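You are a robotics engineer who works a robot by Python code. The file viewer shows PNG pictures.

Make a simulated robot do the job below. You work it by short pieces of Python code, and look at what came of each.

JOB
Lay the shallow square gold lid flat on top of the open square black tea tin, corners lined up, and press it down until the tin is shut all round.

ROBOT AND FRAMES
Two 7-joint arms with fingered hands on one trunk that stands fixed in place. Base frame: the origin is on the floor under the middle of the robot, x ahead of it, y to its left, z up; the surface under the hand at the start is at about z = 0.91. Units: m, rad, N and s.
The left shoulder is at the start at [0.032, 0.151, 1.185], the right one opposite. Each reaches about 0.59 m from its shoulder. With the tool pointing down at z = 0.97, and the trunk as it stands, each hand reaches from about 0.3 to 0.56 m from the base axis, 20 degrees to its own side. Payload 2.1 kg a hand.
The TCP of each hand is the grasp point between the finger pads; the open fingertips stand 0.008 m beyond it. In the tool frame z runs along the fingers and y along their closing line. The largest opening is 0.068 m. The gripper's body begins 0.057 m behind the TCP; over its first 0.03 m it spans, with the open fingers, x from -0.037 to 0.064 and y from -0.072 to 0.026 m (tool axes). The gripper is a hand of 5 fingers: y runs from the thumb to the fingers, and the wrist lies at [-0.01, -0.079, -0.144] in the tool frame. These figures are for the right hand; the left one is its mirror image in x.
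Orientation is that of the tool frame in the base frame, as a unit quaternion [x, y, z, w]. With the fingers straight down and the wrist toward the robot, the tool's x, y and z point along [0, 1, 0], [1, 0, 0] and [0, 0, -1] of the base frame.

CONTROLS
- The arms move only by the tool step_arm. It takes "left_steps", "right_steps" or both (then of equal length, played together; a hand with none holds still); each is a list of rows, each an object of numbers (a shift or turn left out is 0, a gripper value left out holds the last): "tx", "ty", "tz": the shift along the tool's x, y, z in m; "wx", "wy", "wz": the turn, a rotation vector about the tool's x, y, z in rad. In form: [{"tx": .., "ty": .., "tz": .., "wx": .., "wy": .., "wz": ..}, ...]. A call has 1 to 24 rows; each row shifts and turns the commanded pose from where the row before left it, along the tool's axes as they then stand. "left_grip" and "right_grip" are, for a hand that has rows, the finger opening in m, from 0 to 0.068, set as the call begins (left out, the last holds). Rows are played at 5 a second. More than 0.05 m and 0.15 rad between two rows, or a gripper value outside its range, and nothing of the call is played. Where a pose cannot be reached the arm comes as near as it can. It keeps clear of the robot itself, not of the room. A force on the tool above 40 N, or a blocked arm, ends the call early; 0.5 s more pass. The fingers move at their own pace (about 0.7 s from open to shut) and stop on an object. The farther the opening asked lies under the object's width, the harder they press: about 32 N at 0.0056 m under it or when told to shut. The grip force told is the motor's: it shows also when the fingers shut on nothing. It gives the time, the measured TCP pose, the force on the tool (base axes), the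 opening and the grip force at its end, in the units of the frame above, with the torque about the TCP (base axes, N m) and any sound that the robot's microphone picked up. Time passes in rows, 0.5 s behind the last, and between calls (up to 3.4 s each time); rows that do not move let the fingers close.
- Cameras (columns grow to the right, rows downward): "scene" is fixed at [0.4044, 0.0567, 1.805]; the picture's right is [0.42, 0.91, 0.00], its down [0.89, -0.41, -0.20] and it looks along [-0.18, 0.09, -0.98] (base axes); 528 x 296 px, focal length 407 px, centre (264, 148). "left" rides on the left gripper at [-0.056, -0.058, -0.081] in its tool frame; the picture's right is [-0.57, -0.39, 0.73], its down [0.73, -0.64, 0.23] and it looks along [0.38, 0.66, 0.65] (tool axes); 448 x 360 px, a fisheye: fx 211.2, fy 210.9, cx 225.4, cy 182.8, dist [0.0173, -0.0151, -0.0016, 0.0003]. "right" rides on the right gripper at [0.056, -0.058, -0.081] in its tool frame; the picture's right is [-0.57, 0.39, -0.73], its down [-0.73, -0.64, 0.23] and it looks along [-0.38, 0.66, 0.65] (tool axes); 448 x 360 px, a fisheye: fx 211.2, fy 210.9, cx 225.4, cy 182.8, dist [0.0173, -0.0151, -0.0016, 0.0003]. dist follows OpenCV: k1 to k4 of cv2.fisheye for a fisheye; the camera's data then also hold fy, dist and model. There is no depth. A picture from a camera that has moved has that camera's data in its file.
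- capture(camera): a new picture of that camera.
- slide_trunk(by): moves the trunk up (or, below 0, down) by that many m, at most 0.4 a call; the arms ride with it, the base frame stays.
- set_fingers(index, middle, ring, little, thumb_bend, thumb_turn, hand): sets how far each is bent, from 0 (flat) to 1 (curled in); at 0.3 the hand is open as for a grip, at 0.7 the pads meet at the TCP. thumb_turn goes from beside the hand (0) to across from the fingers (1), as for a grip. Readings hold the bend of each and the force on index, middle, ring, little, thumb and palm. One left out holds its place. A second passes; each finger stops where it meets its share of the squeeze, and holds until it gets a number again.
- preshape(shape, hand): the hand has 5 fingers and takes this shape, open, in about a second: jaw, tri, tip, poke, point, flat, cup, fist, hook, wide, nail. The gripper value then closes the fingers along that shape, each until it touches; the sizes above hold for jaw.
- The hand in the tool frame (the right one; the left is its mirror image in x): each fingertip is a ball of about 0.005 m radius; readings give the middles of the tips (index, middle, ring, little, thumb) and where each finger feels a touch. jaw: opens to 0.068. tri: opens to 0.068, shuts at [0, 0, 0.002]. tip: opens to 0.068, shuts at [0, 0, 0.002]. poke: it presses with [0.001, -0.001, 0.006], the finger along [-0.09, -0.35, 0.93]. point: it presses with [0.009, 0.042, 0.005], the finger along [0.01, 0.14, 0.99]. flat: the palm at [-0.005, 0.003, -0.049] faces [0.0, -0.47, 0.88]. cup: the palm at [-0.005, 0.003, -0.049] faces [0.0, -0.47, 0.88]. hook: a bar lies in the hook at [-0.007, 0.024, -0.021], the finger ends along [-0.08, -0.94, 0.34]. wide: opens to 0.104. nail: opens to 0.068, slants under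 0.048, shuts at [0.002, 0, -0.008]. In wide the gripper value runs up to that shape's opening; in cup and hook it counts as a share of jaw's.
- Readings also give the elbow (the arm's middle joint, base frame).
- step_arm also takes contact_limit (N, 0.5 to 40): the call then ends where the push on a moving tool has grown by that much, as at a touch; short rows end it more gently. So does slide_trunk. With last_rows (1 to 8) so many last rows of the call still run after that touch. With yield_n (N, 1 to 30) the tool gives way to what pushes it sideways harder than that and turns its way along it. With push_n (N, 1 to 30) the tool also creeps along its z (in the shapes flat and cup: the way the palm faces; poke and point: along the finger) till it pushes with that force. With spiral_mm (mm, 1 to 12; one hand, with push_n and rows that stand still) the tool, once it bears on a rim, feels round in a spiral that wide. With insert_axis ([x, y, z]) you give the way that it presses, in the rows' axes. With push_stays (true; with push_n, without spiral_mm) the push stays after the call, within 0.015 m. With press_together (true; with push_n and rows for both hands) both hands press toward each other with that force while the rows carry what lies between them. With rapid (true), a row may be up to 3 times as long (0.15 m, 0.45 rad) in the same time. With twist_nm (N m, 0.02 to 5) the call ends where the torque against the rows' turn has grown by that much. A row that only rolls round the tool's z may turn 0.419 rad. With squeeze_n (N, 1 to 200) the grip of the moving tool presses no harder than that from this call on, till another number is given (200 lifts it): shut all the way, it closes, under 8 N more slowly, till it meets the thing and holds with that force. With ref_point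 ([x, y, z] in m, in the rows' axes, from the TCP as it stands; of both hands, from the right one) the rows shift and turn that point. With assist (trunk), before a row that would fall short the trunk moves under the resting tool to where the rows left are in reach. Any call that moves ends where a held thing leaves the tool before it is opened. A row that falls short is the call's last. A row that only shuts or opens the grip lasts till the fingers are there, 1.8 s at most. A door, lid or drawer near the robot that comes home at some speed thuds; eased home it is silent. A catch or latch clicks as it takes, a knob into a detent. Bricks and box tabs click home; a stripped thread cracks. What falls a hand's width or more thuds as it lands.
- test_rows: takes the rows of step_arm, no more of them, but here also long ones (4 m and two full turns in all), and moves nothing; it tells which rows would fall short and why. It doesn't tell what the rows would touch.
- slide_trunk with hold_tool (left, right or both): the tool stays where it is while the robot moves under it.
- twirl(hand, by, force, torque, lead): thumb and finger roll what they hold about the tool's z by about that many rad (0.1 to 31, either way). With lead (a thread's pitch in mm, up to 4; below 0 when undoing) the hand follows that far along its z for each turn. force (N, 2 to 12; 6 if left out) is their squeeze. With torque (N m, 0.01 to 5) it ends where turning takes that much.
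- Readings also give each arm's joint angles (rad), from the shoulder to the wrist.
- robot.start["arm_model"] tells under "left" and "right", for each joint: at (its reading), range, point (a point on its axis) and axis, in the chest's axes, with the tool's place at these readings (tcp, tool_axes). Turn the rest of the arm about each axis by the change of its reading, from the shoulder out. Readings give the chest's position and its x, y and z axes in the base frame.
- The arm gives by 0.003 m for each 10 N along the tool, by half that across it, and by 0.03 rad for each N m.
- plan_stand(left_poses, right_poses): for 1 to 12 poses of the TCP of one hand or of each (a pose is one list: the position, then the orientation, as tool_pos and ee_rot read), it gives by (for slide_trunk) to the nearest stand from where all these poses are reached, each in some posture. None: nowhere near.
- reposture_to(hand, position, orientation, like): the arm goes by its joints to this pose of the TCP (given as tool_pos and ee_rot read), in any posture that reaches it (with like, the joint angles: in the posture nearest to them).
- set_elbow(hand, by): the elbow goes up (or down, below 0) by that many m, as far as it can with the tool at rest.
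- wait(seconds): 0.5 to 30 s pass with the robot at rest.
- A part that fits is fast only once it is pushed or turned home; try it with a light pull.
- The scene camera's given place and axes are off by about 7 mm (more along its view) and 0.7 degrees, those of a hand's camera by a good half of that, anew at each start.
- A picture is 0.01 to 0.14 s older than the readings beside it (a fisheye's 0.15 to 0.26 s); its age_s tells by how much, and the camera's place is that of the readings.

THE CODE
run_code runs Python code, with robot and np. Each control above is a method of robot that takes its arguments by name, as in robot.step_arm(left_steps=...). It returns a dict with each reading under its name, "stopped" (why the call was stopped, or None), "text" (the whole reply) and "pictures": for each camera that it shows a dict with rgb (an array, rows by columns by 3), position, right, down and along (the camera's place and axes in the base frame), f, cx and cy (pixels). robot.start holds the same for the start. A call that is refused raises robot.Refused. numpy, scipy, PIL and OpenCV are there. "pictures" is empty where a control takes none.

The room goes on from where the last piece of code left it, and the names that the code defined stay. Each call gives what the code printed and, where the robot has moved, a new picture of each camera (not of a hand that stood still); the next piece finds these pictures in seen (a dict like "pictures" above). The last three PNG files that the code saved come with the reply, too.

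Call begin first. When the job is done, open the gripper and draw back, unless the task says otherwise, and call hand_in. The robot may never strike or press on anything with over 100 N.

Request:
begin()

```text
The code runs in /workdir/runs/start0.
clock: 0.0
left_tool_pos: [0.3039, 0.2765, 1.2513]
left_ee_rot: [0.707, 0.708, 0.0, -0.001]
left_wrist_force: [-0.1, 0.0, 0.1]
left_torque: [-0.02, -0.01, 0.0]
left_width: 0.0675
left_gripper_force: 0.1
left_shape: jaw
left_bend: [0.3, 0.3, 0.3, 0.3, 0.3, 0.97]
left_finger forces: [0.0, 0.1, 0.1, 0.0, 0.0, 0.0]
left_fingertips: [[-0.0037, 0.0384, 0.0022], [0.0061, 0.0396, 0.003], [0.0182, 0.0389, 0.0001], [0.0282, 0.037, -0.0123], [0.0002, -0.0389, 0.0017]]
left_joint angles: [1.81, 1.157, -0.714, 1.724, 1.442, -2.018, 0.457]
left_elbow: [0.1304, 0.3434, 1.2227]
right_tool_pos: [0.4103, -0.0623, 1.1889]
right_ee_rot: [0.706, 0.708, -0.002, 0.001]
right_wrist_force: [0.0, 0.3, -0.1]
right_torque: [0.05, -0.02, 0.01]
right_width: 0.0676
right_gripper_force: 0.0
right_shape: jaw
right_bend: [0.3, 0.3, 0.3, 0.3, 0.3, 0.97]
right_finger forces: [0.0, 0.1, 0.0, 0.1, 0.0, 0.1]
right_fingertips: [[0.0044, 0.0374, 0.0026], [-0.007, 0.0392, 0.003], [-0.0182, 0.039, 0.0002], [-0.0278, 0.0367, -0.0124], [-0.0006, -0.0389, 0.0012]]
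right_joint angles: [1.63, 0.342, -0.859, 1.532, 0.904, -1.927, 0.841]
right_elbow: [0.2423, -0.2069, 1.2011]
trunk travel left (down, up): [-0.425, 0.479]
chest position: [0.0179, 0.0019, 1.1851]
chest axes: [[0.9983, -0.0003, -0.0584], [0.0002, 1.0, -0.0013], [0.0584, 0.0013, 0.9983]]
at 0 s; pictures: scene, right, left
```

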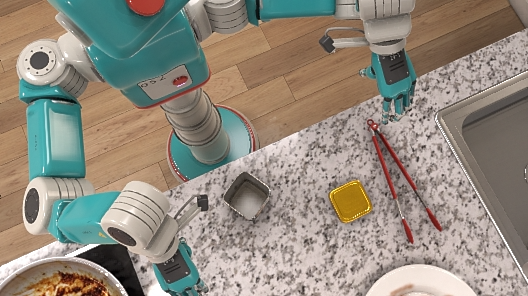

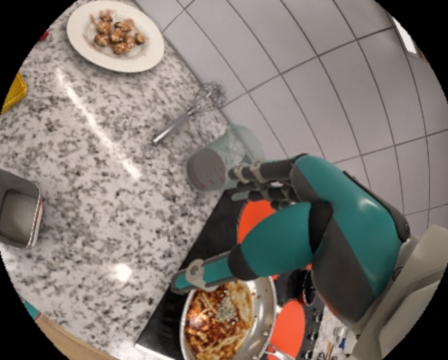

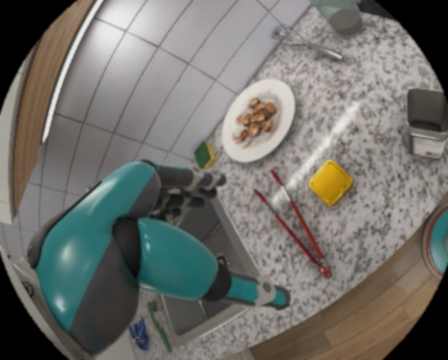

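```python
from PIL import Image
import cv2
print(robot.start.keys())
P=robot.start['pictures']
for k,v in P.items():
    print(k,{a:(b if a!='rgb' else b.shape) for a,b in v.items()})
def crop(img,box,s,name):
    im=Image.fromarray(np.asarray(img).astype(np.uint8)).crop(box)
    im=im.resize((im.width*s,im.height*s),Image.BICUBIC); im.save(name); return im
crop(P['scene']['rgb'],(200,140,400,250),6,'a.png')
crop(P['left']['rgb'],(288,60,448,220),6,'b.png')
crop(P['scene']['rgb'],(0,0,528,296),3,'c.png')
print(robot.start['arm_model'])
```

```text
dict_keys(['stopped', 'text', 'clock', 'left_tool_pos', 'left_ee_rot', 'left_wrist_force', 'left_torque', 'left_width', 'left_gripper_force', 'left_shape', 'left_bend', 'left_finger forces', 'left_fingertips', 'left_joint angles', 'left_elbow', 'right_tool_pos', 'right_ee_rot', 'right_wrist_force', 'right_torque', 'right_width', 'right_gripper_force', 'right_shape', 'right_bend', 'right_finger forces', 'right_fingertips', 'right_joint angles', 'right_elbow', 'trunk travel left (down, up)', 'chest position', 'chest axes', 'pictures', 'arm_model'])
scene {'position': array([0.4044, 0.0567, 1.805 ]), 'right': array([0.4237, 0.9058, 0.    ]), 'down': array([ 0.8872, -0.4149, -0.2018]), 'along': array([-0.1828,  0.0855, -0.9794]), 'f': 406.6, 'cx': 264.0, 'cy': 148.0, 'age_s': 0.036, 'rgb': (296, 528, 3)}
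right {'position': array([ 0.3533, -0.0073,  1.269 ]), 'right': array([ 0.3882, -0.5653,  0.7278]), 'down': array([-0.6396, -0.7338, -0.229 ]), 'along': array([ 0.6635, -0.3767, -0.6464]), 'f': 211.2, 'cx': 225.4, 'cy': 182.8, 'fy': 210.9, 'dist': array([ 0.0173, -0.0151, -0.0016,  0.0003]), 'model': 'fisheye', 'age_s': 0.199, 'rgb': (360, 448, 3)}
left {'position': array([0.2462, 0.2226, 1.332 ]), 'right': array([-0.3882, -0.5658, -0.7275]), 'down': array([-0.6395,  0.7338, -0.2295]), 'along': array([ 0.6637,  0.3762, -0.6466]), 'f': 211.2, 'cx': 225.4, 'cy': 182.8, 'fy': 210.9, 'dist': array([ 0.0173, -0.0151, -0.0016,  0.0003]), 'model': 'fisheye', 'age_s': 0.188, 'rgb': (360, 448, 3)}
{'left': {'at': [1.8106, 1.15698, -0.71332, 1.72369, 1.44217, -2.01708, 0.4578], 'range': [[-1.15192, 2.96706], [-0.40143, 2.56563], [-2.56563, 2.56563], [0.03491, 2.51327], [-2.86234, 2.86234], [-2.00713, 2.00713], [-3.00197, 3.00197]], 'point': [[0.015, 0.0901, 0.0002], [0.015, 0.1493, 0.0003], [0.0406, 0.2092, 0.0067], [0.1103, 0.3425, 0.044], [0.1432, 0.3386, 0.1049], [0.1891, 0.2837, 0.2218], [0.2248, 0.2837, 0.18]], 'axis': [[0.0001, -1.0, -0.0013], [-0.2416, -0.0013, 0.9704], [-0.3902, -0.9155, -0.0984], [0.8299, -0.3034, -0.4681], [-0.3346, 0.4007, -0.8529], [-0.3362, -0.8963, -0.2891], [-0.6497, -0.0015, 0.7602]], 'slides': [False, False, False, False, False, False, False], 'tcp': [0.277, 0.274, 0.0831], 'tool_axes': [[0.0002, 1.0, 0.0022], [0.9981, -0.0003, 0.0614], [0.0614, 0.0022, -0.9981]]}, 'right': {'at': [1.62926, 0.34174, -0.85818, 1.5324, 0.90426, -1.92632, 0.84195], 'range': [[-1.15192, 2.96706], [-0.40143, 2.56563], [-2.56563, 2.56563], [0.03491, 2.51327], [-2.86234, 2.86234], [-2.00713, 2.00713], [-3.00197, 3.00197]], 'point': [[0.015, -0.0933, -0.0001], [0.015, -0.1524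, -0.0001], [0.0766, -0.1744, 0.0037], [0.2258, -0.2076, 0.0296], [0.2654, -0.1717, 0.0737], [0.2994, -0.0759, 0.1657], [0.3351, -0.0758, 0.1239]], 'axis': [[0.0001, -1.0, -0.0013], [0.0626, 0.0013, -0.998], [0.9403, -0.3352, 0.0586], [-0.2661, -0.617, 0.7406], [0.2481, 0.6986, 0.6711], [0.5676, -0.6662, 0.4837], [0.6496, 0.0015, -0.7603]], 'slides': [False, False, False, False, False, False, False], 'tcp': [0.3873, -0.0658, 0.027], 'tool_axes': [[-0.0008, 1.0, 0.0013], [0.9981, 0.0008, 0.0613], [0.0613, 0.0013, -0.9981]]}}
at 0 s; pictures: a.png, b.png, c.png
```

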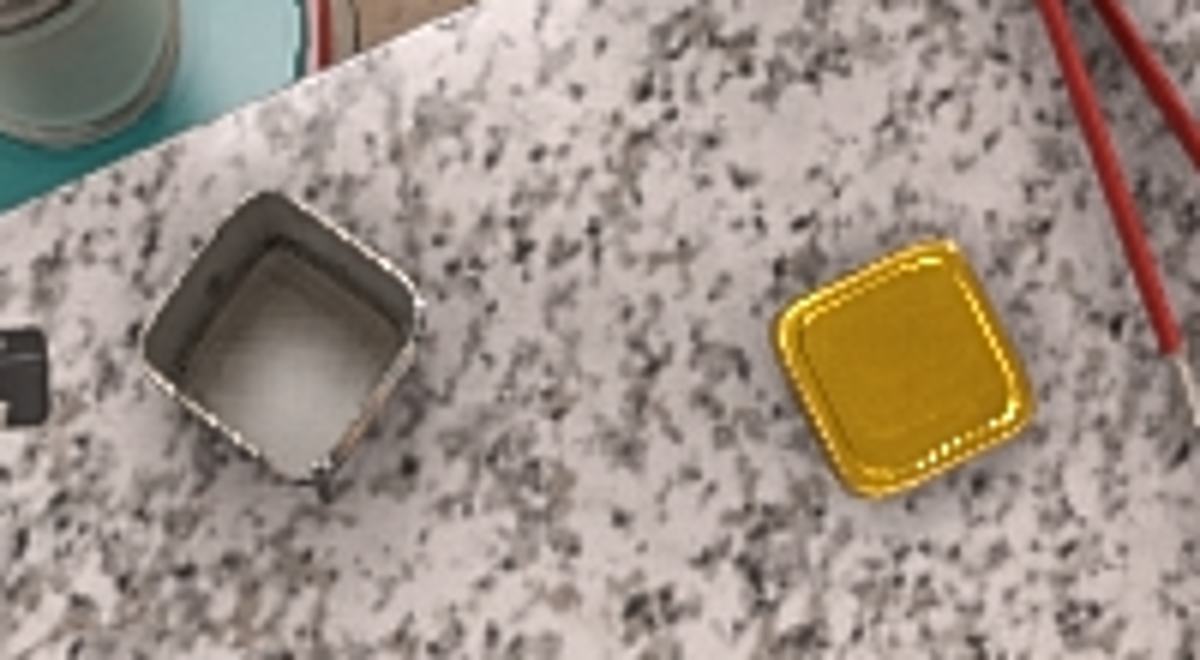

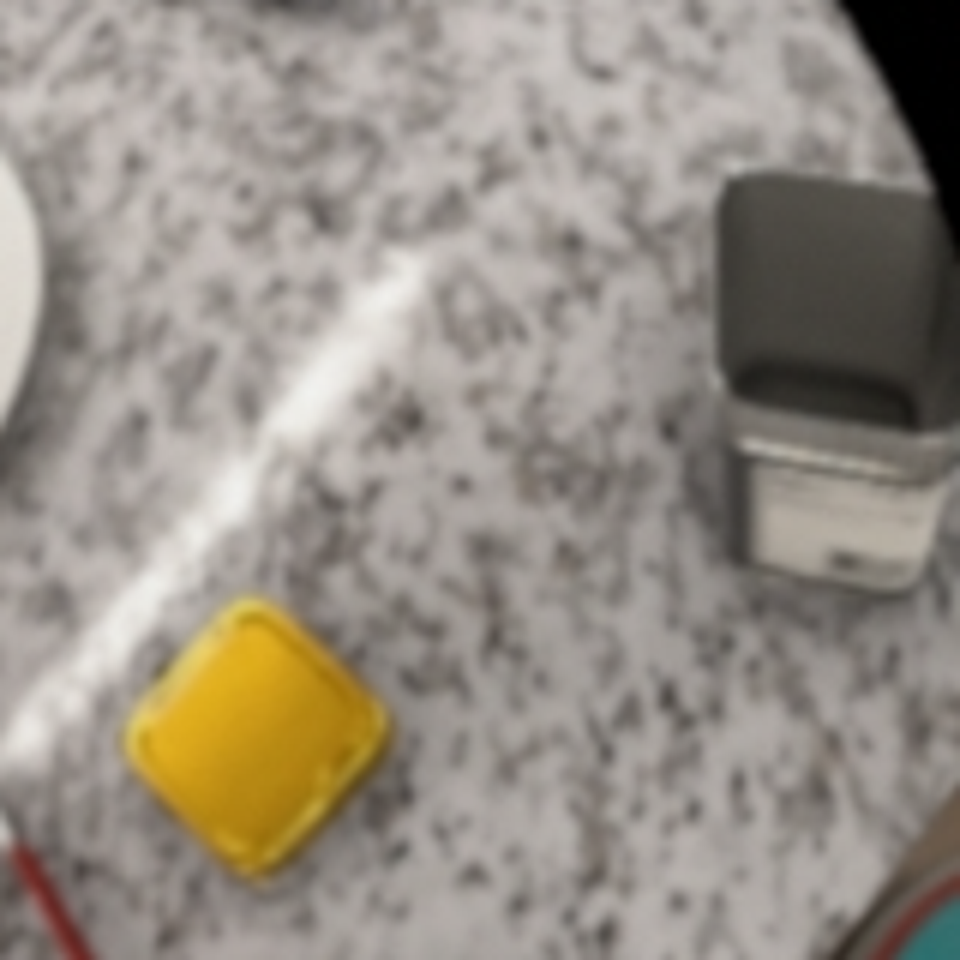

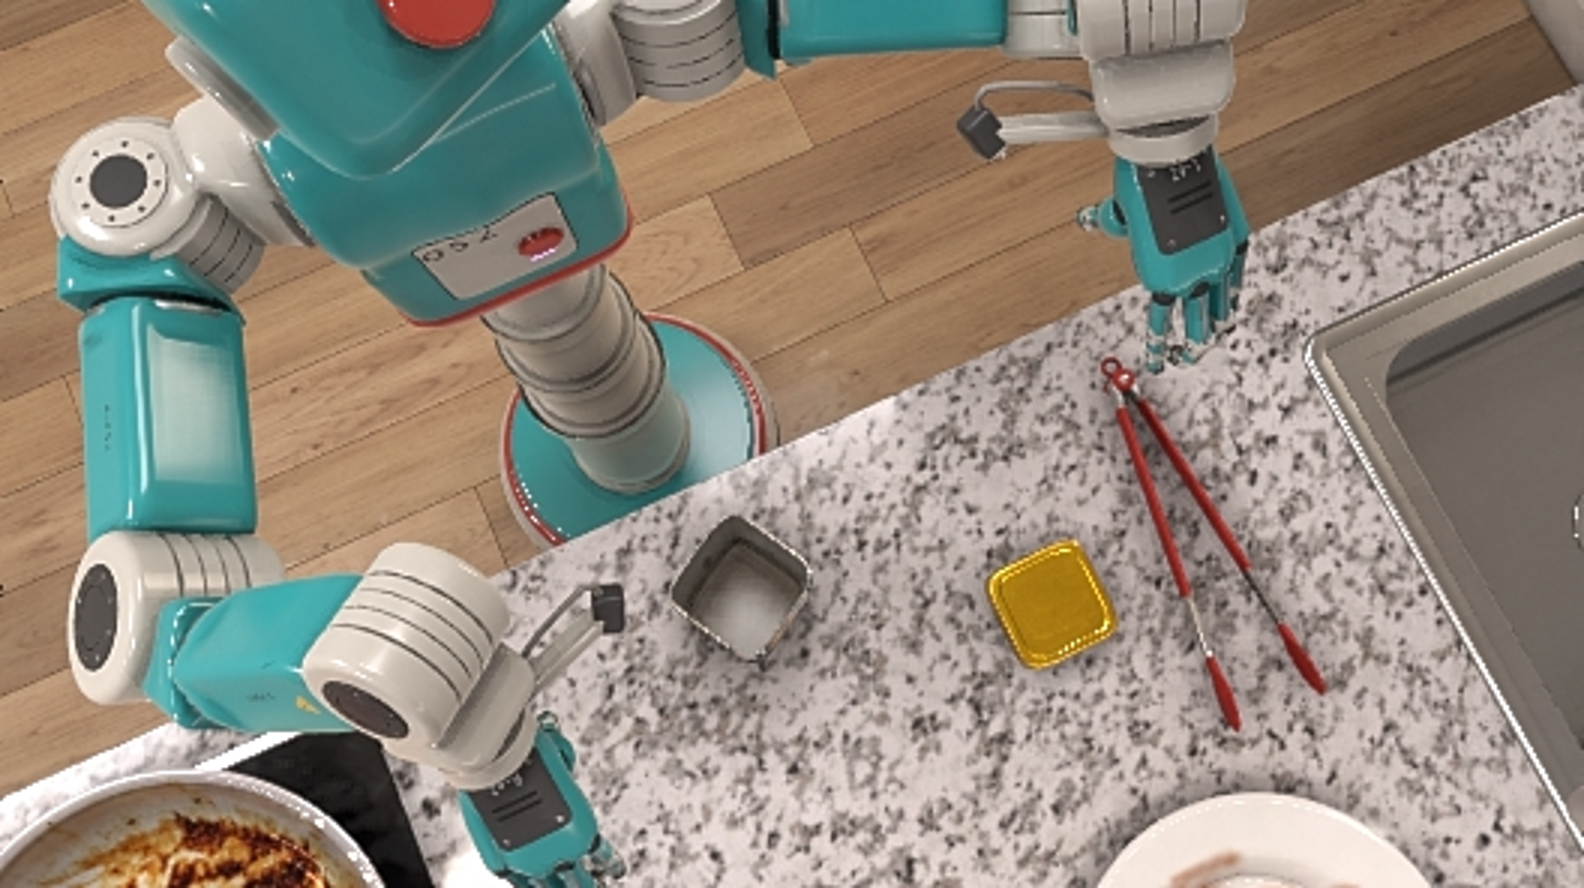

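```python
from scipy.spatial.transform import Rotation as Rot
from scipy.optimize import least_squares
np.set_printoptions(precision=4,suppress=True,linewidth=160)
def camR(c): return np.stack([c['right'],c['down'],c['along']],1)
def ray(c,u,v):
    if c.get('model')=='fisheye':
        x=(u-c['cx'])/c['f']; y=(v-c['cy'])/c['fy']; td=np.hypot(x,y); k=c['dist']; t=td
        for _ in range(20): t=td/(1+k[0]*t**2+k[1]*t**4+k[2]*t**6+k[3]*t**8)
        d=np.array([np.sin(t)*x/max(td,1e-9),np.sin(t)*y/max(td,1e-9),np.cos(t)])
    else:
        d=np.array([(u-c['cx'])/c['f'],(v-c['cy'])/c['f'],1]); d/=np.linalg.norm(d)
    return camR(c)@d
def proj(c,X):
    X=np.atleast_2d(X); q=(X-c['position'])@camR(c)
    if c.get('model')=='fisheye':
        r=np.hypot(q[:,0],q[:,1]); t=np.arctan2(r,q[:,2]); k=c['dist']
        td=t*(1+k[0]*t**2+k[1]*t**4+k[2]*t**6+k[3]*t**8)
        return np.stack([c['cx']+c['f']*td*q[:,0]/r,c['cy']+c['fy']*td*q[:,1]/r],1)
    return np.stack([c['cx']+c['f']*q[:,0]/q[:,2],c['cy']+c['f']*q[:,1]/q[:,2]],1)
def onz(c,u,v,z):
    d=ray(c,u,v); return c['position']+d*(z-c['position'][2])/d[2]
def tri(obs):
    A=np.zeros((3,3)); b=np.zeros(3)
    for c,u,v in obs:
        d=ray(c,u,v); M=np.eye(3)-np.outer(d,d); A+=M; b+=M@c['position']
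    X=np.linalg.solve(A,b); return X,[proj(c,X)[0]-[u,v] for c,u,v in obs]
S=P['scene'];L=P['left'];Rr=P['right']
def a2(u,v,o=(200,140),s=6): return (o[0]+(u+.5)/s-.5,o[1]+(v+.5)/s-.5)
for uv in [(945,238),(1035,408),(868,498),(772,320),(905,367)]:
    print('lid',onz(S,*a2(*uv),0.925))
for uv in [(268,190),(422,312),(310,487),(142,350)]:
    print('tin',onz(S,*a2(*uv),1.0))
print(tri([(S,*a2(905,367)),(L,*a2(258,738,(288,60)))]))
for uv in [(252,598),(392,715),(258,880),(125,742)]:
    print('lid L',onz(L,*a2(*uv,(288,60)),0.925))
crop(P['right']['rgb'],(0,60,160,260),5,'a.png')
```

```text
lid [0.3888 0.2875 0.925 ]
lid [0.4566 0.2882 0.925 ]
lid [0.4594 0.2196 0.925 ]
lid [0.3887 0.2173 0.925 ]
lid [0.424  0.2529 0.925 ]
tin [0.2804 0.0711 1.    ]
tin [0.3388 0.1003 1.    ]
tin [0.3748 0.0431 1.    ]
tin [0.3111 0.0116 1.    ]
(array([0.4233, 0.2508, 0.9281]), [array([-0.7235,  0.0371]), array([-0.7067,  0.2756])])
lid L [0.4609 0.2155 0.925 ]
lid L [0.393  0.2126 0.925 ]
lid L [0.3887 0.2825 0.925 ]
lid L [0.4616 0.2844 0.925 ]
at 0 s; pictures: a.png
```

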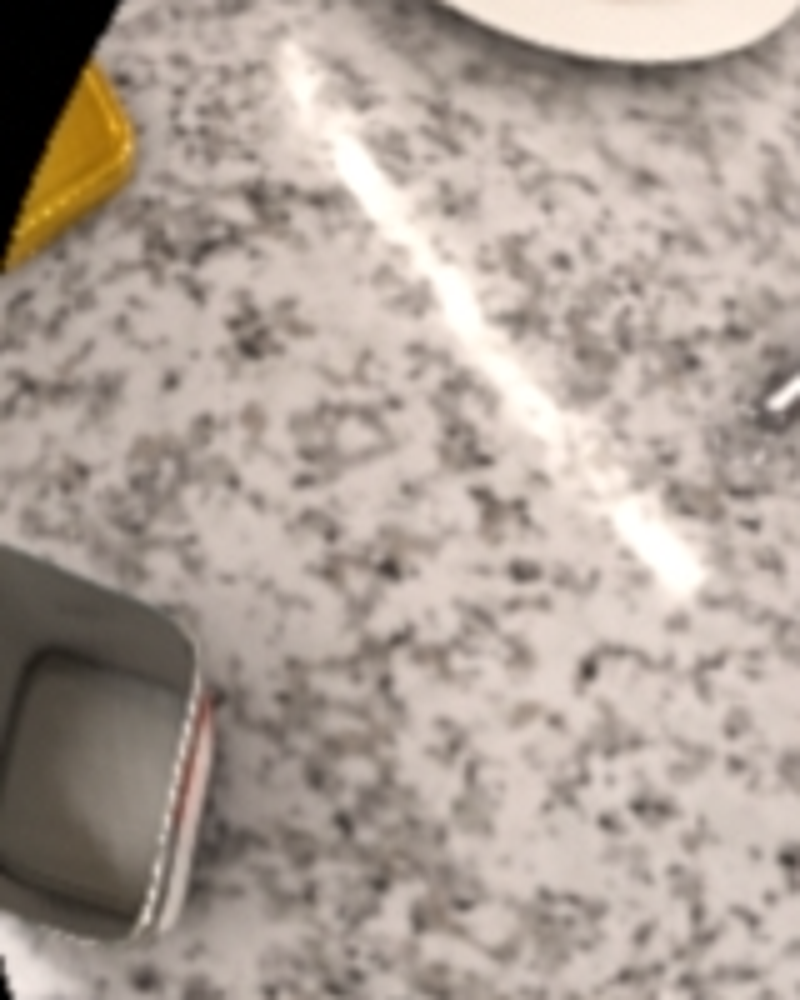

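```python
st={k:v for k,v in robot.start.items()}
def upd(r):
    for k,v in r.items():
        if k!='pictures': st[k]=v
    return r
def pose(h): return np.array(st[h+'_tool_pos'],float),Rot.from_quat(st[h+'_ee_rot'])
R0=Rot.from_matrix(np.array([[0,1,0],[1,0,0],[0,0,-1]]).T.astype(float))
def Rd(yaw,pitch=0,roll=0):
    # yaw about base z (deg); pitch about tool x, roll about tool y
    return Rot.from_euler('z',yaw,degrees=True)*R0*Rot.from_euler('x',pitch,degrees=True)*Rot.from_euler('y',roll,degrees=True)
def mkrows(p0,Ra,p1,Rb,step=0.03,astep=0.1,n=None):
    rv=(Ra.inv()*Rb).as_rotvec()
    if n is None: n=max(1,int(np.ceil(max(np.linalg.norm(p1-p0)/step,np.linalg.norm(rv)/astep))))
    rows=[];Rc=Ra
    for i in range(n):
        t=Rc.inv().apply((p1-p0)/n); w=rv/n
        rows.append(dict(tx=float(t[0]),ty=float(t[1]),tz=float(t[2]),wx=float(w[0]),wy=float(w[1]),wz=float(w[2])))
        Rc=Rc*Rot.from_rotvec(w)
    return rows
def show(h):
    p,R=pose(h); e=(R*R0.inv()).as_euler('xyz',degrees=True)
    print(h,'p',p,'rpy',e.round(2),'F',st[h+'_wrist_force'],'T',st[h+'_torque'],'w',st[h+'_width'],'gf',st[h+'_gripper_force'],'stop',st.get('stopped'))
def goto(h,p1,Rb=None,step=0.03,astep=0.1,**kw):
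    p0,Ra=pose(h); Rb=Ra if Rb is None else Rb
    rows=mkrows(p0,Ra,np.array(p1,float),Rb,step,astep)
    for i in range(0,len(rows),24):
        r=upd(robot.step_arm(**{h+'_steps':rows[i:i+24]},**kw))
        if r['stopped']: break
    show(h); return r
def test(h,p1,Rb=None):
    p0,Ra=pose(h); Rb=Ra if Rb is None else Rb
    rows=mkrows(p0,Ra,np.array(p1,float),Rb,0.04,0.13)
    r=robot.test_rows(**{h+'_steps':rows}); print(r['text'] if 'text' in r else r)
test('left',[0.424,0.251,1.08],Rd(0))
test('left',[0.424,0.251,0.92],Rd(0))
test('left',[0.326,0.056,1.02],Rd(27))
test('left',[0.326,0.056,1.02],Rd(-63))
test('left',[0.326,0.056,1.1],Rd(-63))
test('right',[0.326,0.056,1.02],Rd(27))
```

```text
every row is in reach
left fingertips at the last pose, as now bent (base frame): [[0.46, 0.246, 1.078], [0.461, 0.257, 1.077], [0.461, 0.268, 1.08], [0.459, 0.278, 1.092], [0.383, 0.25, 1.079]]
every row is in reach
left fingertips at the last pose, as now bent (base frame): [[0.461, 0.246, 0.918], [0.462, 0.257, 0.917], [0.462, 0.268, 0.92], [0.46, 0.278, 0.932], [0.384, 0.25, 0.919]]
every row is in reach
left fingertips at the last pose, as now bent (base frame): [[0.36, 0.069, 1.018], [0.356, 0.079, 1.017], [0.351, 0.089, 1.02], [0.345, 0.097, 1.032], [0.29, 0.038, 1.019]]
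every row is in reach
left fingertips at the last pose, as now bent (base frame): [[0.338, 0.02, 1.018], [0.348, 0.024, 1.017], [0.358, 0.029, 1.02], [0.366, 0.035, 1.032], [0.307, 0.09, 1.019]]
every row is in reach
left fingertips at the last pose, as now bent (base frame): [[0.338, 0.02, 1.098], [0.348, 0.024, 1.097], [0.358, 0.029, 1.1], [0.366, 0.035, 1.112], [0.306, 0.09, 1.099]]
every row is in reach
right fingertips at the last pose, as now bent (base frame): [[0.357, 0.076, 1.019], [0.363, 0.067, 1.018], [0.368, 0.057, 1.021], [0.37, 0.047, 1.033], [0.29, 0.038, 1.02]]
at 0 s; pictures: scene
```

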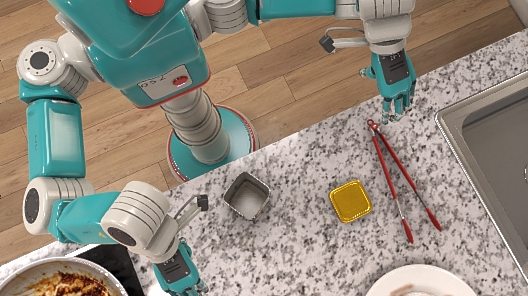

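```python
views=[]
def snap(cam,tag=''):
    r=upd(robot.capture(camera=cam)); c=dict(r['pictures'][cam]); c['cam']=cam; c['tag']=tag
    if cam!='scene': c['tcp'],c['R']=pose(cam)
    views.append(c); return c
for cam in ['scene','left','right']: snap(cam,'start')
goto('left',[0.36,0.25,1.10],Rd(0)); robot.wait(seconds=0.5); snap('left')
goto('left',[0.39,0.26,1.01],Rd(0)); robot.wait(seconds=0.5); c=snap('left')
crop(c['rgb'],(0,0,448,360),3,'a.png')
crop(views[-2]['rgb'],(0,0,448,360),3,'b.png')
```

```text
left p [0.3607 0.2496 1.1011] rpy [0.   0.   0.08] F [-0.5, 0.6, 0.2] T [0.01, -0.02, -0.01] w 0.0675 gf 0.1 stop None
left p [0.3885 0.2618 1.0117] rpy [0.   0.16 0.  ] F [-0.2, 0.2, 0.8] T [0.0, 0.0, 0.02] w 0.0675 gf 0.0 stop None
at 5 s; pictures: scene, left, a.png, b.png
```

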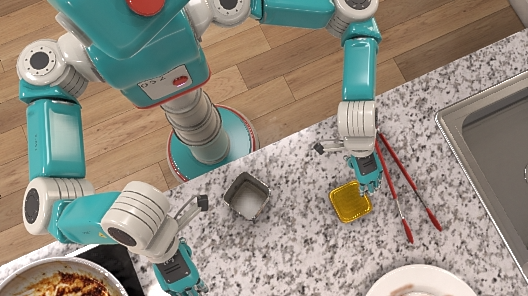

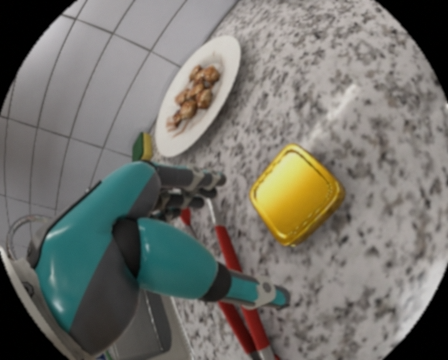

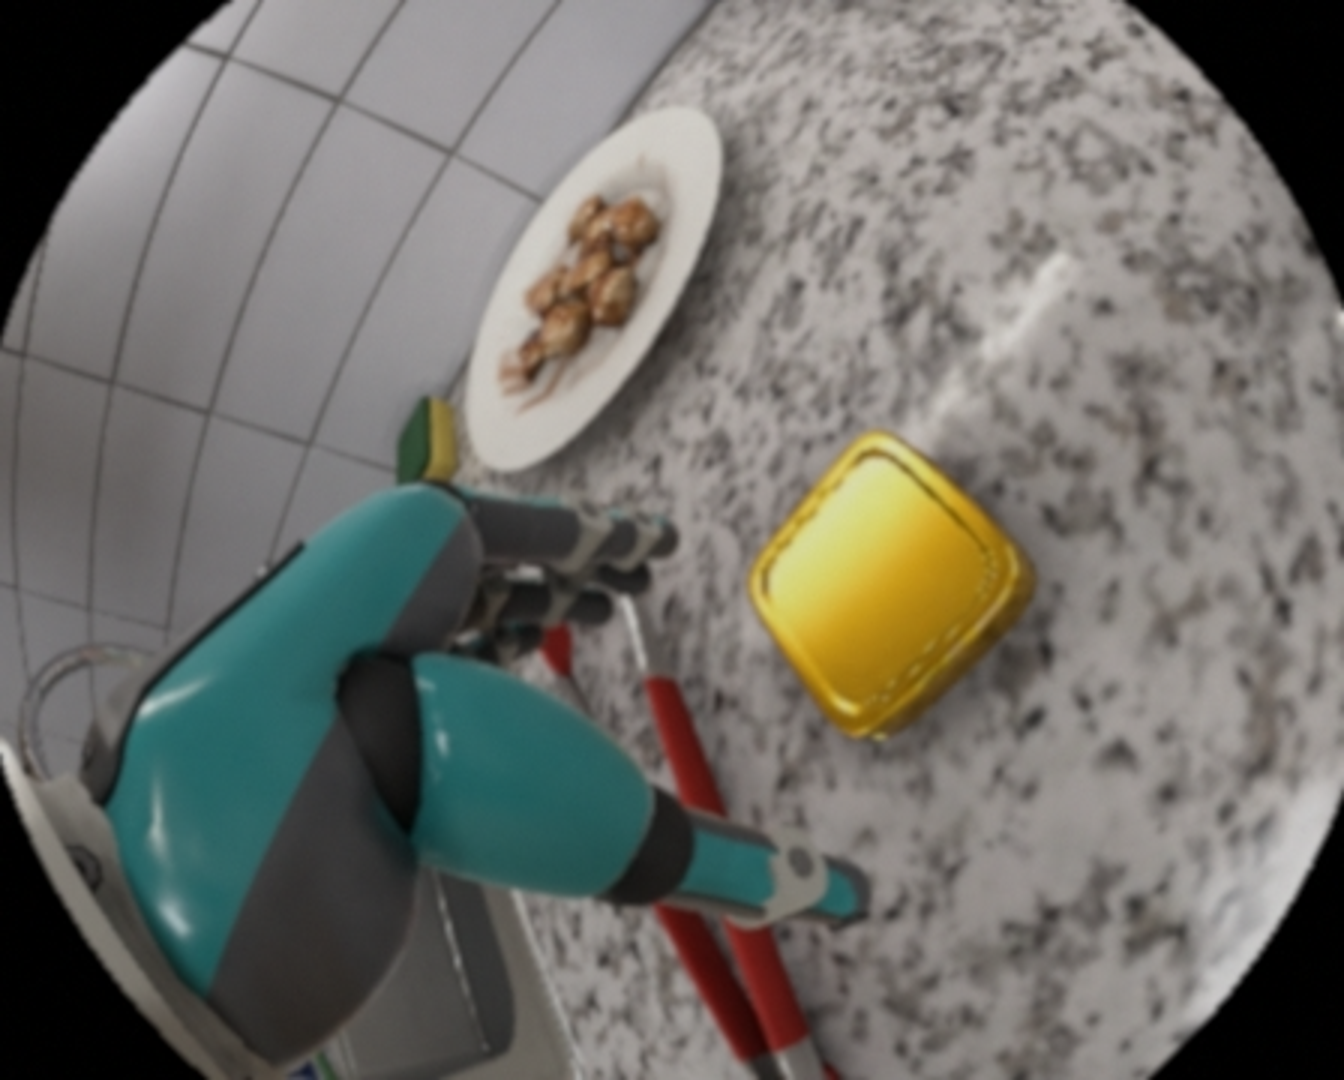

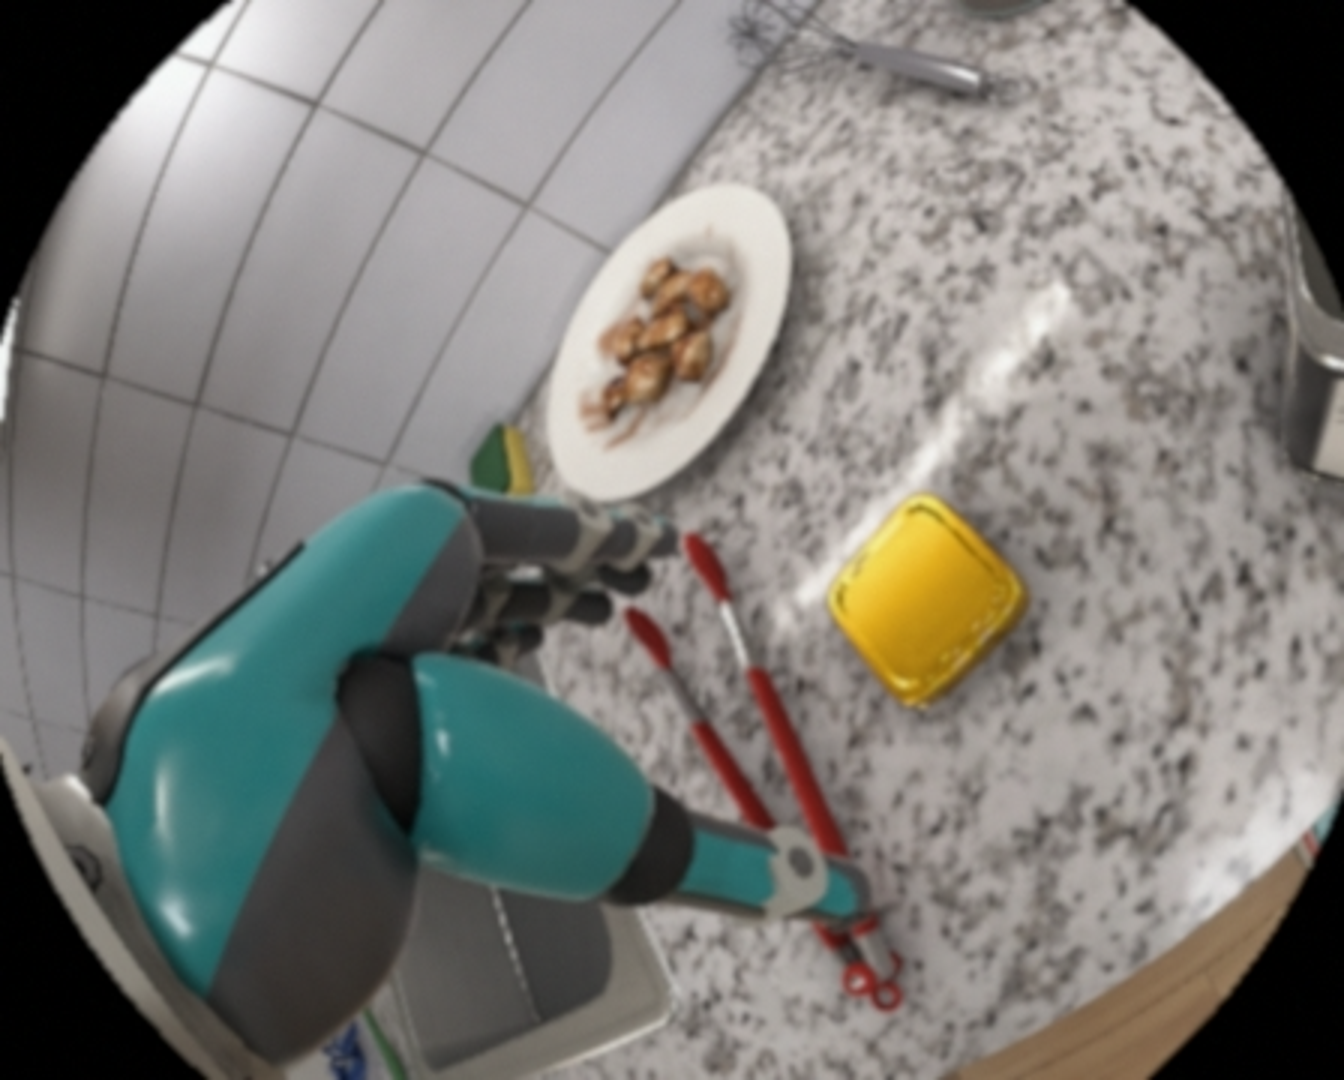

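```python
for p,R in [([0.39,0.22,1.03],Rd(-40)),([0.35,0.2,1.07],Rd(-80)),([0.32,0.16,1.08],Rd(-60))]:
    test('left',p,R)
r=goto('left',[0.41,0.24,1.02],Rd(-35)); robot.wait(seconds=0.5); snap('left'); print(st['left_elbow'],st['left_joint angles'])
r=goto('left',[0.35,0.20,1.07],Rd(-75)); robot.wait(seconds=0.5); c=snap('left'); print(st['left_elbow'],st['left_joint angles'])
crop(c['rgb'],(0,0,448,360),3,'a.png')
```

```text
every row is in reach
left fingertips at the last pose, as now bent (base frame): [[0.415, 0.19, 1.026], [0.423, 0.198, 1.025], [0.43, 0.206, 1.028], [0.435, 0.215, 1.04], [0.359, 0.243, 1.026]]
every row is in reach
left fingertips at the last pose, as now bent (base frame): [[0.352, 0.16, 1.065], [0.363, 0.161, 1.064], [0.373, 0.163, 1.067], [0.383, 0.166, 1.079], [0.342, 0.237, 1.066]]
every row is in reach
left fingertips at the last pose, as now bent (base frame): [[0.334, 0.123, 1.075], [0.344, 0.128, 1.074], [0.354, 0.133, 1.077], [0.361, 0.14, 1.089], [0.299, 0.192, 1.076]]
left p [0.4098 0.2384 1.0176] rpy [ -0.31  -0.1  -35.13] F [0.2, 0.1, 0.1] T [-0.01, 0.04, 0.03] w 0.0675 gf 0.0 stop None
[0.148, 0.3319, 1.1424] [1.155, 1.072, -0.995, 1.48, 1.531, -1.082, -0.321]
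left p [0.35   0.2    1.0699] rpy [  0.48   0.17 -75.18] F [-0.1, 0.6, 1.0] T [0.0, -0.06, 0.0] w 0.0675 gf 0.1 stop None
[0.1434, 0.3347, 1.1584] [1.262, 1.1, -0.939, 1.616, 1.888, -1.442, -0.833]
at 9 s; pictures: scene, left, a.png
```

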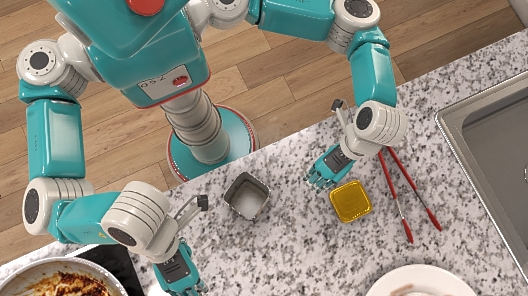

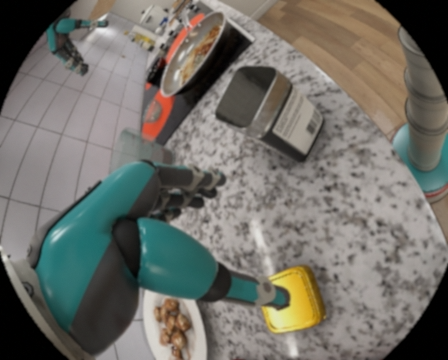

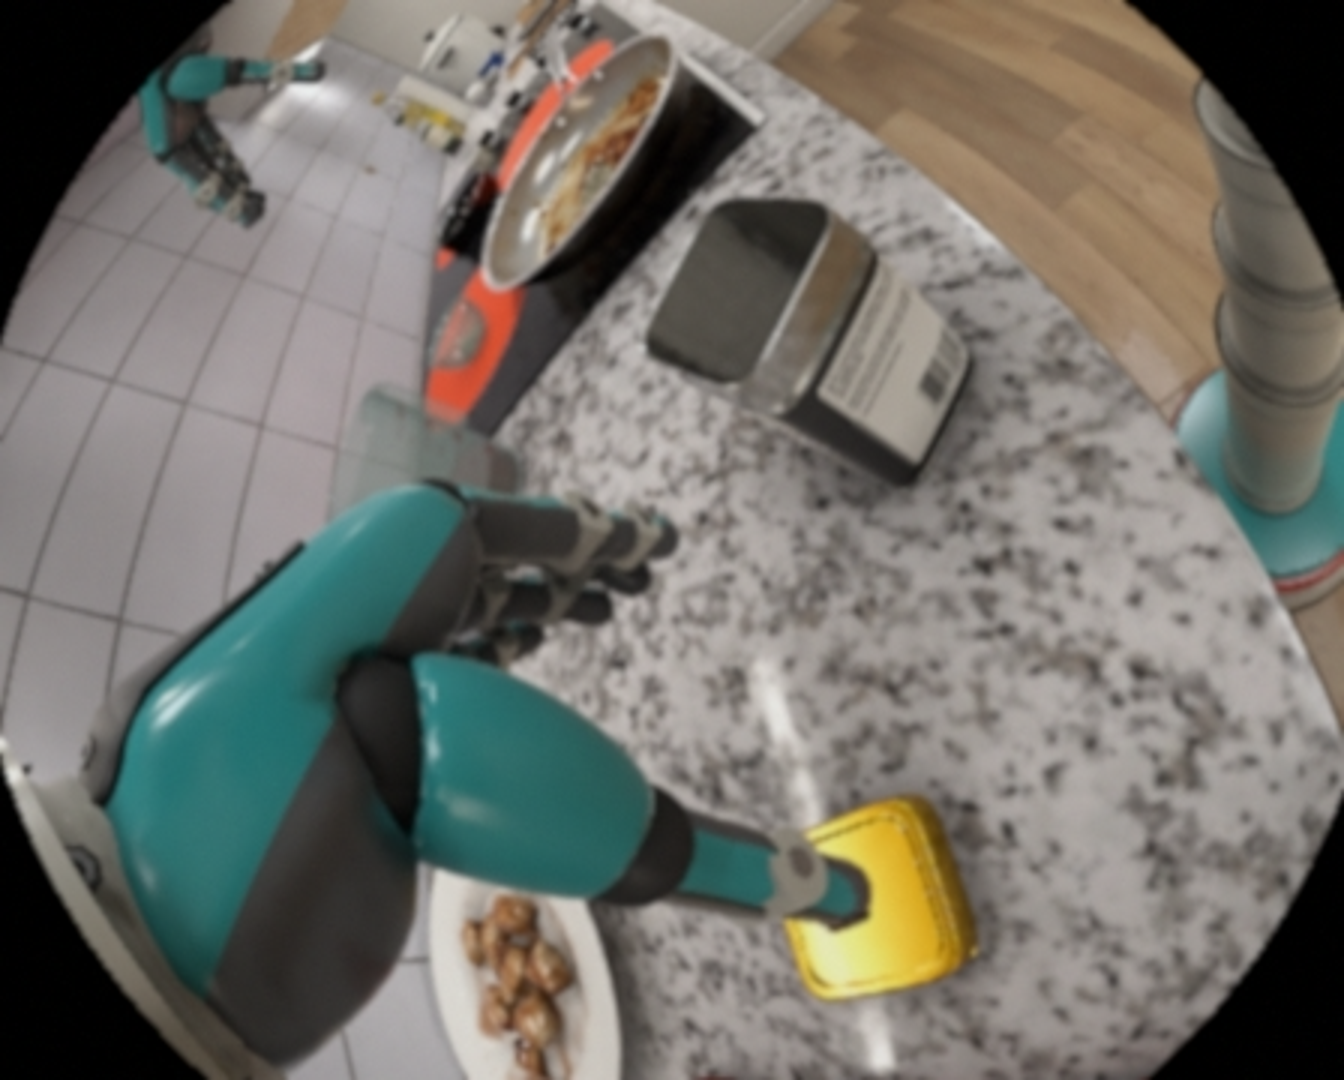

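```python
for p,R in [([0.33,0.13,1.09],Rd(-63)),([0.32,0.10,1.10],Rd(-30,0,0)),([0.32,0.13,1.10],Rd(-30,20,0)),([0.36,0.17,1.08],Rd(-30,0,-22)),([0.36,0.2,1.08],Rd(-20,-18,15))]:
    print(R.as_matrix()[:,2])
    r=goto('left',p,R); robot.wait(seconds=0.5); snap('left')
def sheet(vs,name,cols=3,s=1):
    ims=[np.asarray(v['rgb']).astype(np.uint8) if isinstance(v,dict) else v for v in vs]
    h=max(i.shape[0] for i in ims); w=max(i.shape[1] for i in ims); rows=(len(ims)+cols-1)//cols
    out=np.zeros((rows*h,cols*w,3),np.uint8)
    for k,i in enumerate(ims): out[(k//cols)*h:(k//cols)*h+i.shape[0],(k%cols)*w:(k%cols)*w+i.shape[1]]=i
    im=Image.fromarray(out); im.resize((int(im.width*s),int(im.height*s)),Image.BICUBIC).save(name)
sheet(views[-5:],'a.png')
```

```text
[ 0.  0. -1.]
left p [0.3307 0.13   1.0884] rpy [ -0.22   0.05 -62.93] F [0.6, -1.0, 0.3] T [0.0, 0.0, -0.01] w 0.0675 gf 0.0 stop None
[ 0.  0. -1.]
left p [0.3186 0.0988 1.1022] rpy [ -0.21  -0.14 -30.1 ] F [0.1, 0.0, -1.0] T [-0.02, 0.01, -0.01] w 0.0675 gf 0.2 stop None
[-0.2962  0.171  -0.9397]
left p [0.3199 0.1304 1.0989] rpy [  0.13  20.27 -30.03] F [-0.3, -0.2, 0.4] T [-0.03, 0.0, 0.03] w 0.0675 gf 0.1 stop None
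[-0.1873 -0.3244 -0.9272]
left p [0.3598 0.1702 1.0822] rpy [-21.66  -0.32 -29.55] F [-0.4, 0.6, -0.1] T [0.0, 0.01, -0.04] w 0.0675 gf 0.0 stop None
[ 0.369   0.1411 -0.9187]
left p [0.3615 0.2002 1.0781] rpy [ 14.84 -17.95 -20.3 ] F [0.2, -1.6, -0.3] T [0.0, -0.01, 0.0] w 0.0675 gf 0.1 stop None
at 21 s; pictures: scene, left, a.png
```

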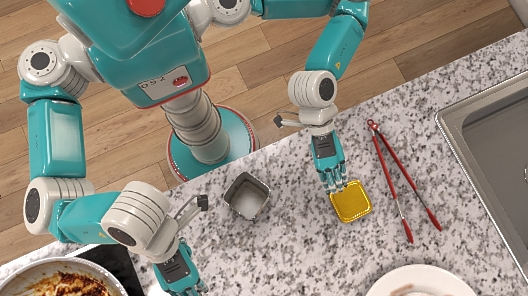

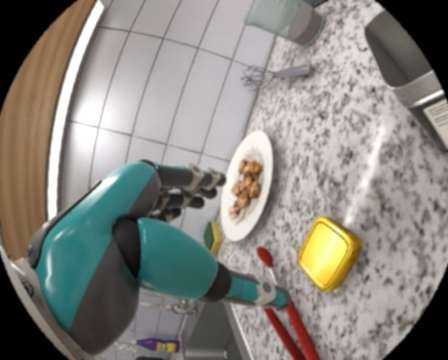

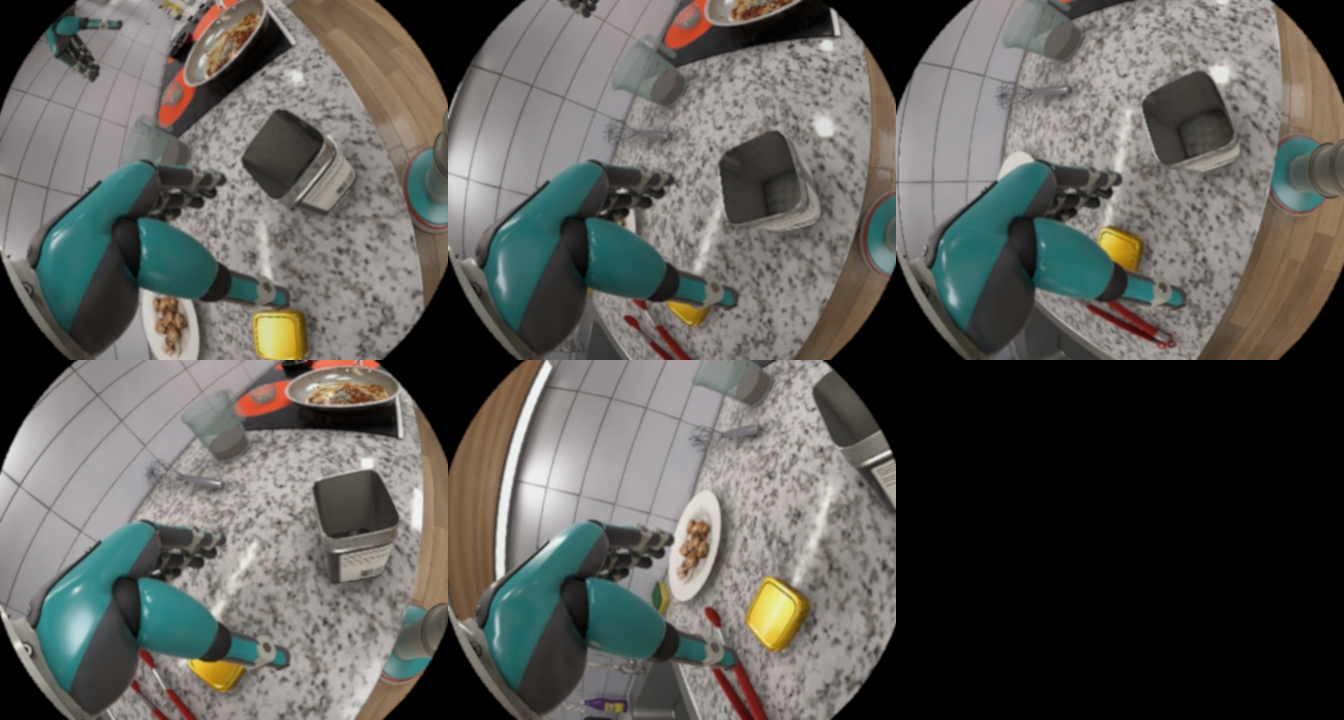

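```python
goto('left',[0.38,0.28,1.10],Rd(0)); robot.wait(seconds=0.5); snap('left')
for p,R in [([0.36,-0.05,1.14],Rd(35)),([0.33,-0.07,1.08],Rd(75)),([0.33,0.0,1.10],Rd(55,20,0)),([0.33,0.02,1.10],Rd(27,0,0)),([0.35,-0.04,1.09],Rd(40,0,22)),([0.36,-0.06,1.07],Rd(70,-15,-10))]:
    r=goto('right',p,R); print(st['right_elbow']); robot.wait(seconds=0.5); snap('right')
sheet(views[-6:],'a.png')
```

```text
left p [0.3795 0.2815 1.1008] rpy [0.16 0.16 0.  ] F [-1.0, 0.2, 0.3] T [-0.04, 0.0, 0.0] w 0.0675 gf 0.0 stop None
right p [ 0.3587 -0.0512  1.14  ] rpy [ 0.15 -0.05 34.72] F [-0.8, -0.2, 0.8] T [0.03, 0.0, 0.0] w 0.0676 gf 0.0 stop None
[0.2243, -0.2544, 1.169]
right p [ 0.3298 -0.0686  1.0814] rpy [ 0.21  0.14 75.3 ] F [0.5, 0.9, -0.6] T [0.0, 0.06, -0.01] w 0.0676 gf 0.2 stop None
[0.1985, -0.2827, 1.1296]
right p [0.3295 0.0001 1.0988] rpy [-0.17 19.74 55.12] F [0.8, 0.0, 0.2] T [-0.03, -0.05, 0.0] w 0.0676 gf 0.1 stop None
[0.2461, -0.1945, 1.1698]
right p [0.3308 0.019  1.1001] rpy [ 0.02 -0.26 26.66] F [0.0, -0.1, -0.1] T [0.02, -0.01, -0.03] w 0.0676 gf 0.1 stop None
[0.2396, -0.2084, 1.1501]
right p [ 0.3517 -0.0413  1.0916] rpy [22.02 -0.26 39.8 ] F [0.9, 0.1, 0.1] T [-0.02, 0.02, 0.02] w 0.0676 gf 0.1 stop None
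[0.2018, -0.2698, 1.1196]
right p [ 0.3592 -0.0607  1.0699] rpy [ -9.65 -14.56  70.14] F [0.6, 0.6, -0.2] T [0.02, -0.01, 0.02] w 0.0676 gf 0.0 stop None
[0.1753, -0.2972, 1.1018]
at 37 s; pictures: scene, right, left, a.png
```

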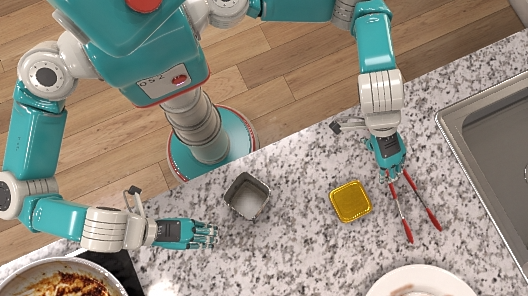

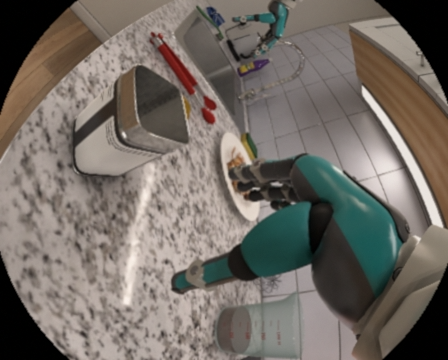

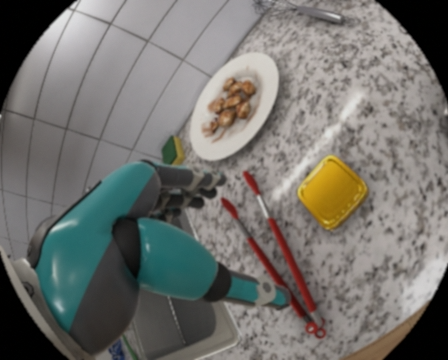

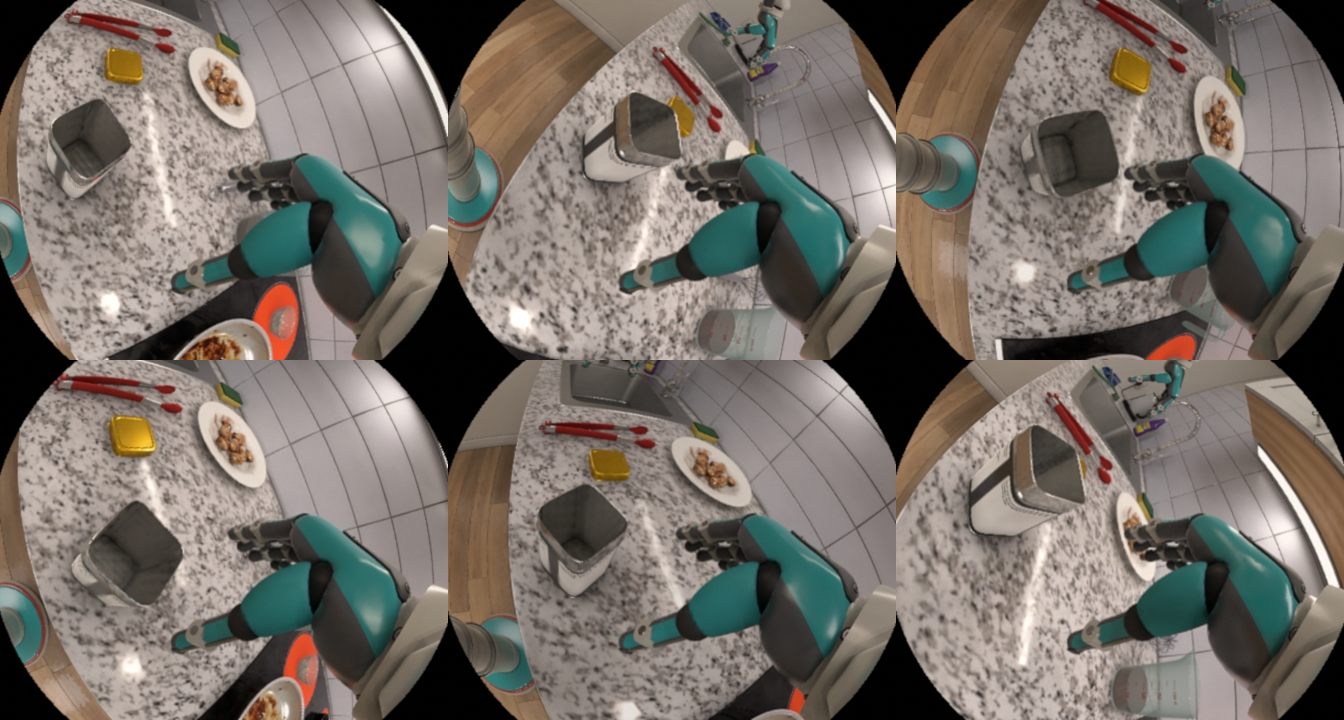

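```python
import pickle,time
from scipy import ndimage as ndi
cal={'left':np.zeros(6),'right':np.zeros(6),'scene':np.zeros(6)}; zt=0.91
def cc(c,x=None,extra=None):
    x=cal[c['cam']] if x is None else x
    R=camR(c); U,_,Vt=np.linalg.svd(R); R=U@Vt
    d=dict(c); pos=c['position']+R@x[:3]; R2=R@Rot.from_rotvec(x[3:]).as_matrix()
    if extra is not None:
        pos=pos+extra[:3]; R2=Rot.from_rotvec(extra[3:]).as_matrix()@R2
    d['position']=pos; d['right'],d['down'],d['along']=R2.T; return d
def rays(c,uv):
    uv=np.atleast_2d(uv)
    if c.get('model')=='fisheye':
        x=(uv[:,0]-c['cx'])/c['f']; y=(uv[:,1]-c['cy'])/c['fy']; td=np.hypot(x,y)+1e-12; k=c['dist']; t=td
        for _ in range(12): t=td/(1+k[0]*t**2+k[1]*t**4+k[2]*t**6+k[3]*t**8)
        d=np.stack([np.sin(t)*x/td,np.sin(t)*y/td,np.cos(t)],1)
    else:
        d=np.stack([(uv[:,0]-c['cx'])/c['f'],(uv[:,1]-c['cy'])/c['f'],np.ones(len(uv))],1); d/=np.linalg.norm(d,axis=1)[:,None]
    return d@camR(c).T
def ortho(c,z,x0,x1,y0,y1,res,interp=cv2.INTER_CUBIC):
    xs=np.arange(x1,x0,-res); ys=np.arange(y1,y0,-res)
    X,Y=np.meshgrid(xs,ys,indexing='ij'); Pw=np.stack([X.ravel(),Y.ravel(),np.full(X.size,z)],1)
    uv=proj(c,Pw).reshape(*X.shape,2).astype(np.float32)
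    return cv2.remap(np.asarray(c['rgb']).astype(np.uint8),uv[...,0],uv[...,1],interp),uv,xs,ys
O=[ortho(cc(v),zt,0.22,0.62,-0.2,0.42,0.001)[0] for v in views]
print([(i,v['cam']) for i,v in enumerate(views)])
sheet(O,'a.png',cols=4,s=0.7)
```

```text
[(0, 'scene'), (1, 'left'), (2, 'right'), (3, 'left'), (4, 'left'), (5, 'left'), (6, 'left'), (7, 'left'), (8, 'left'), (9, 'left'), (10, 'left'), (11, 'left'), (12, 'left'), (13, 'right'), (14, 'right'), (15, 'right'), (16, 'right'), (17, 'right'), (18, 'right')]
at 37 s; pictures: a.png
```

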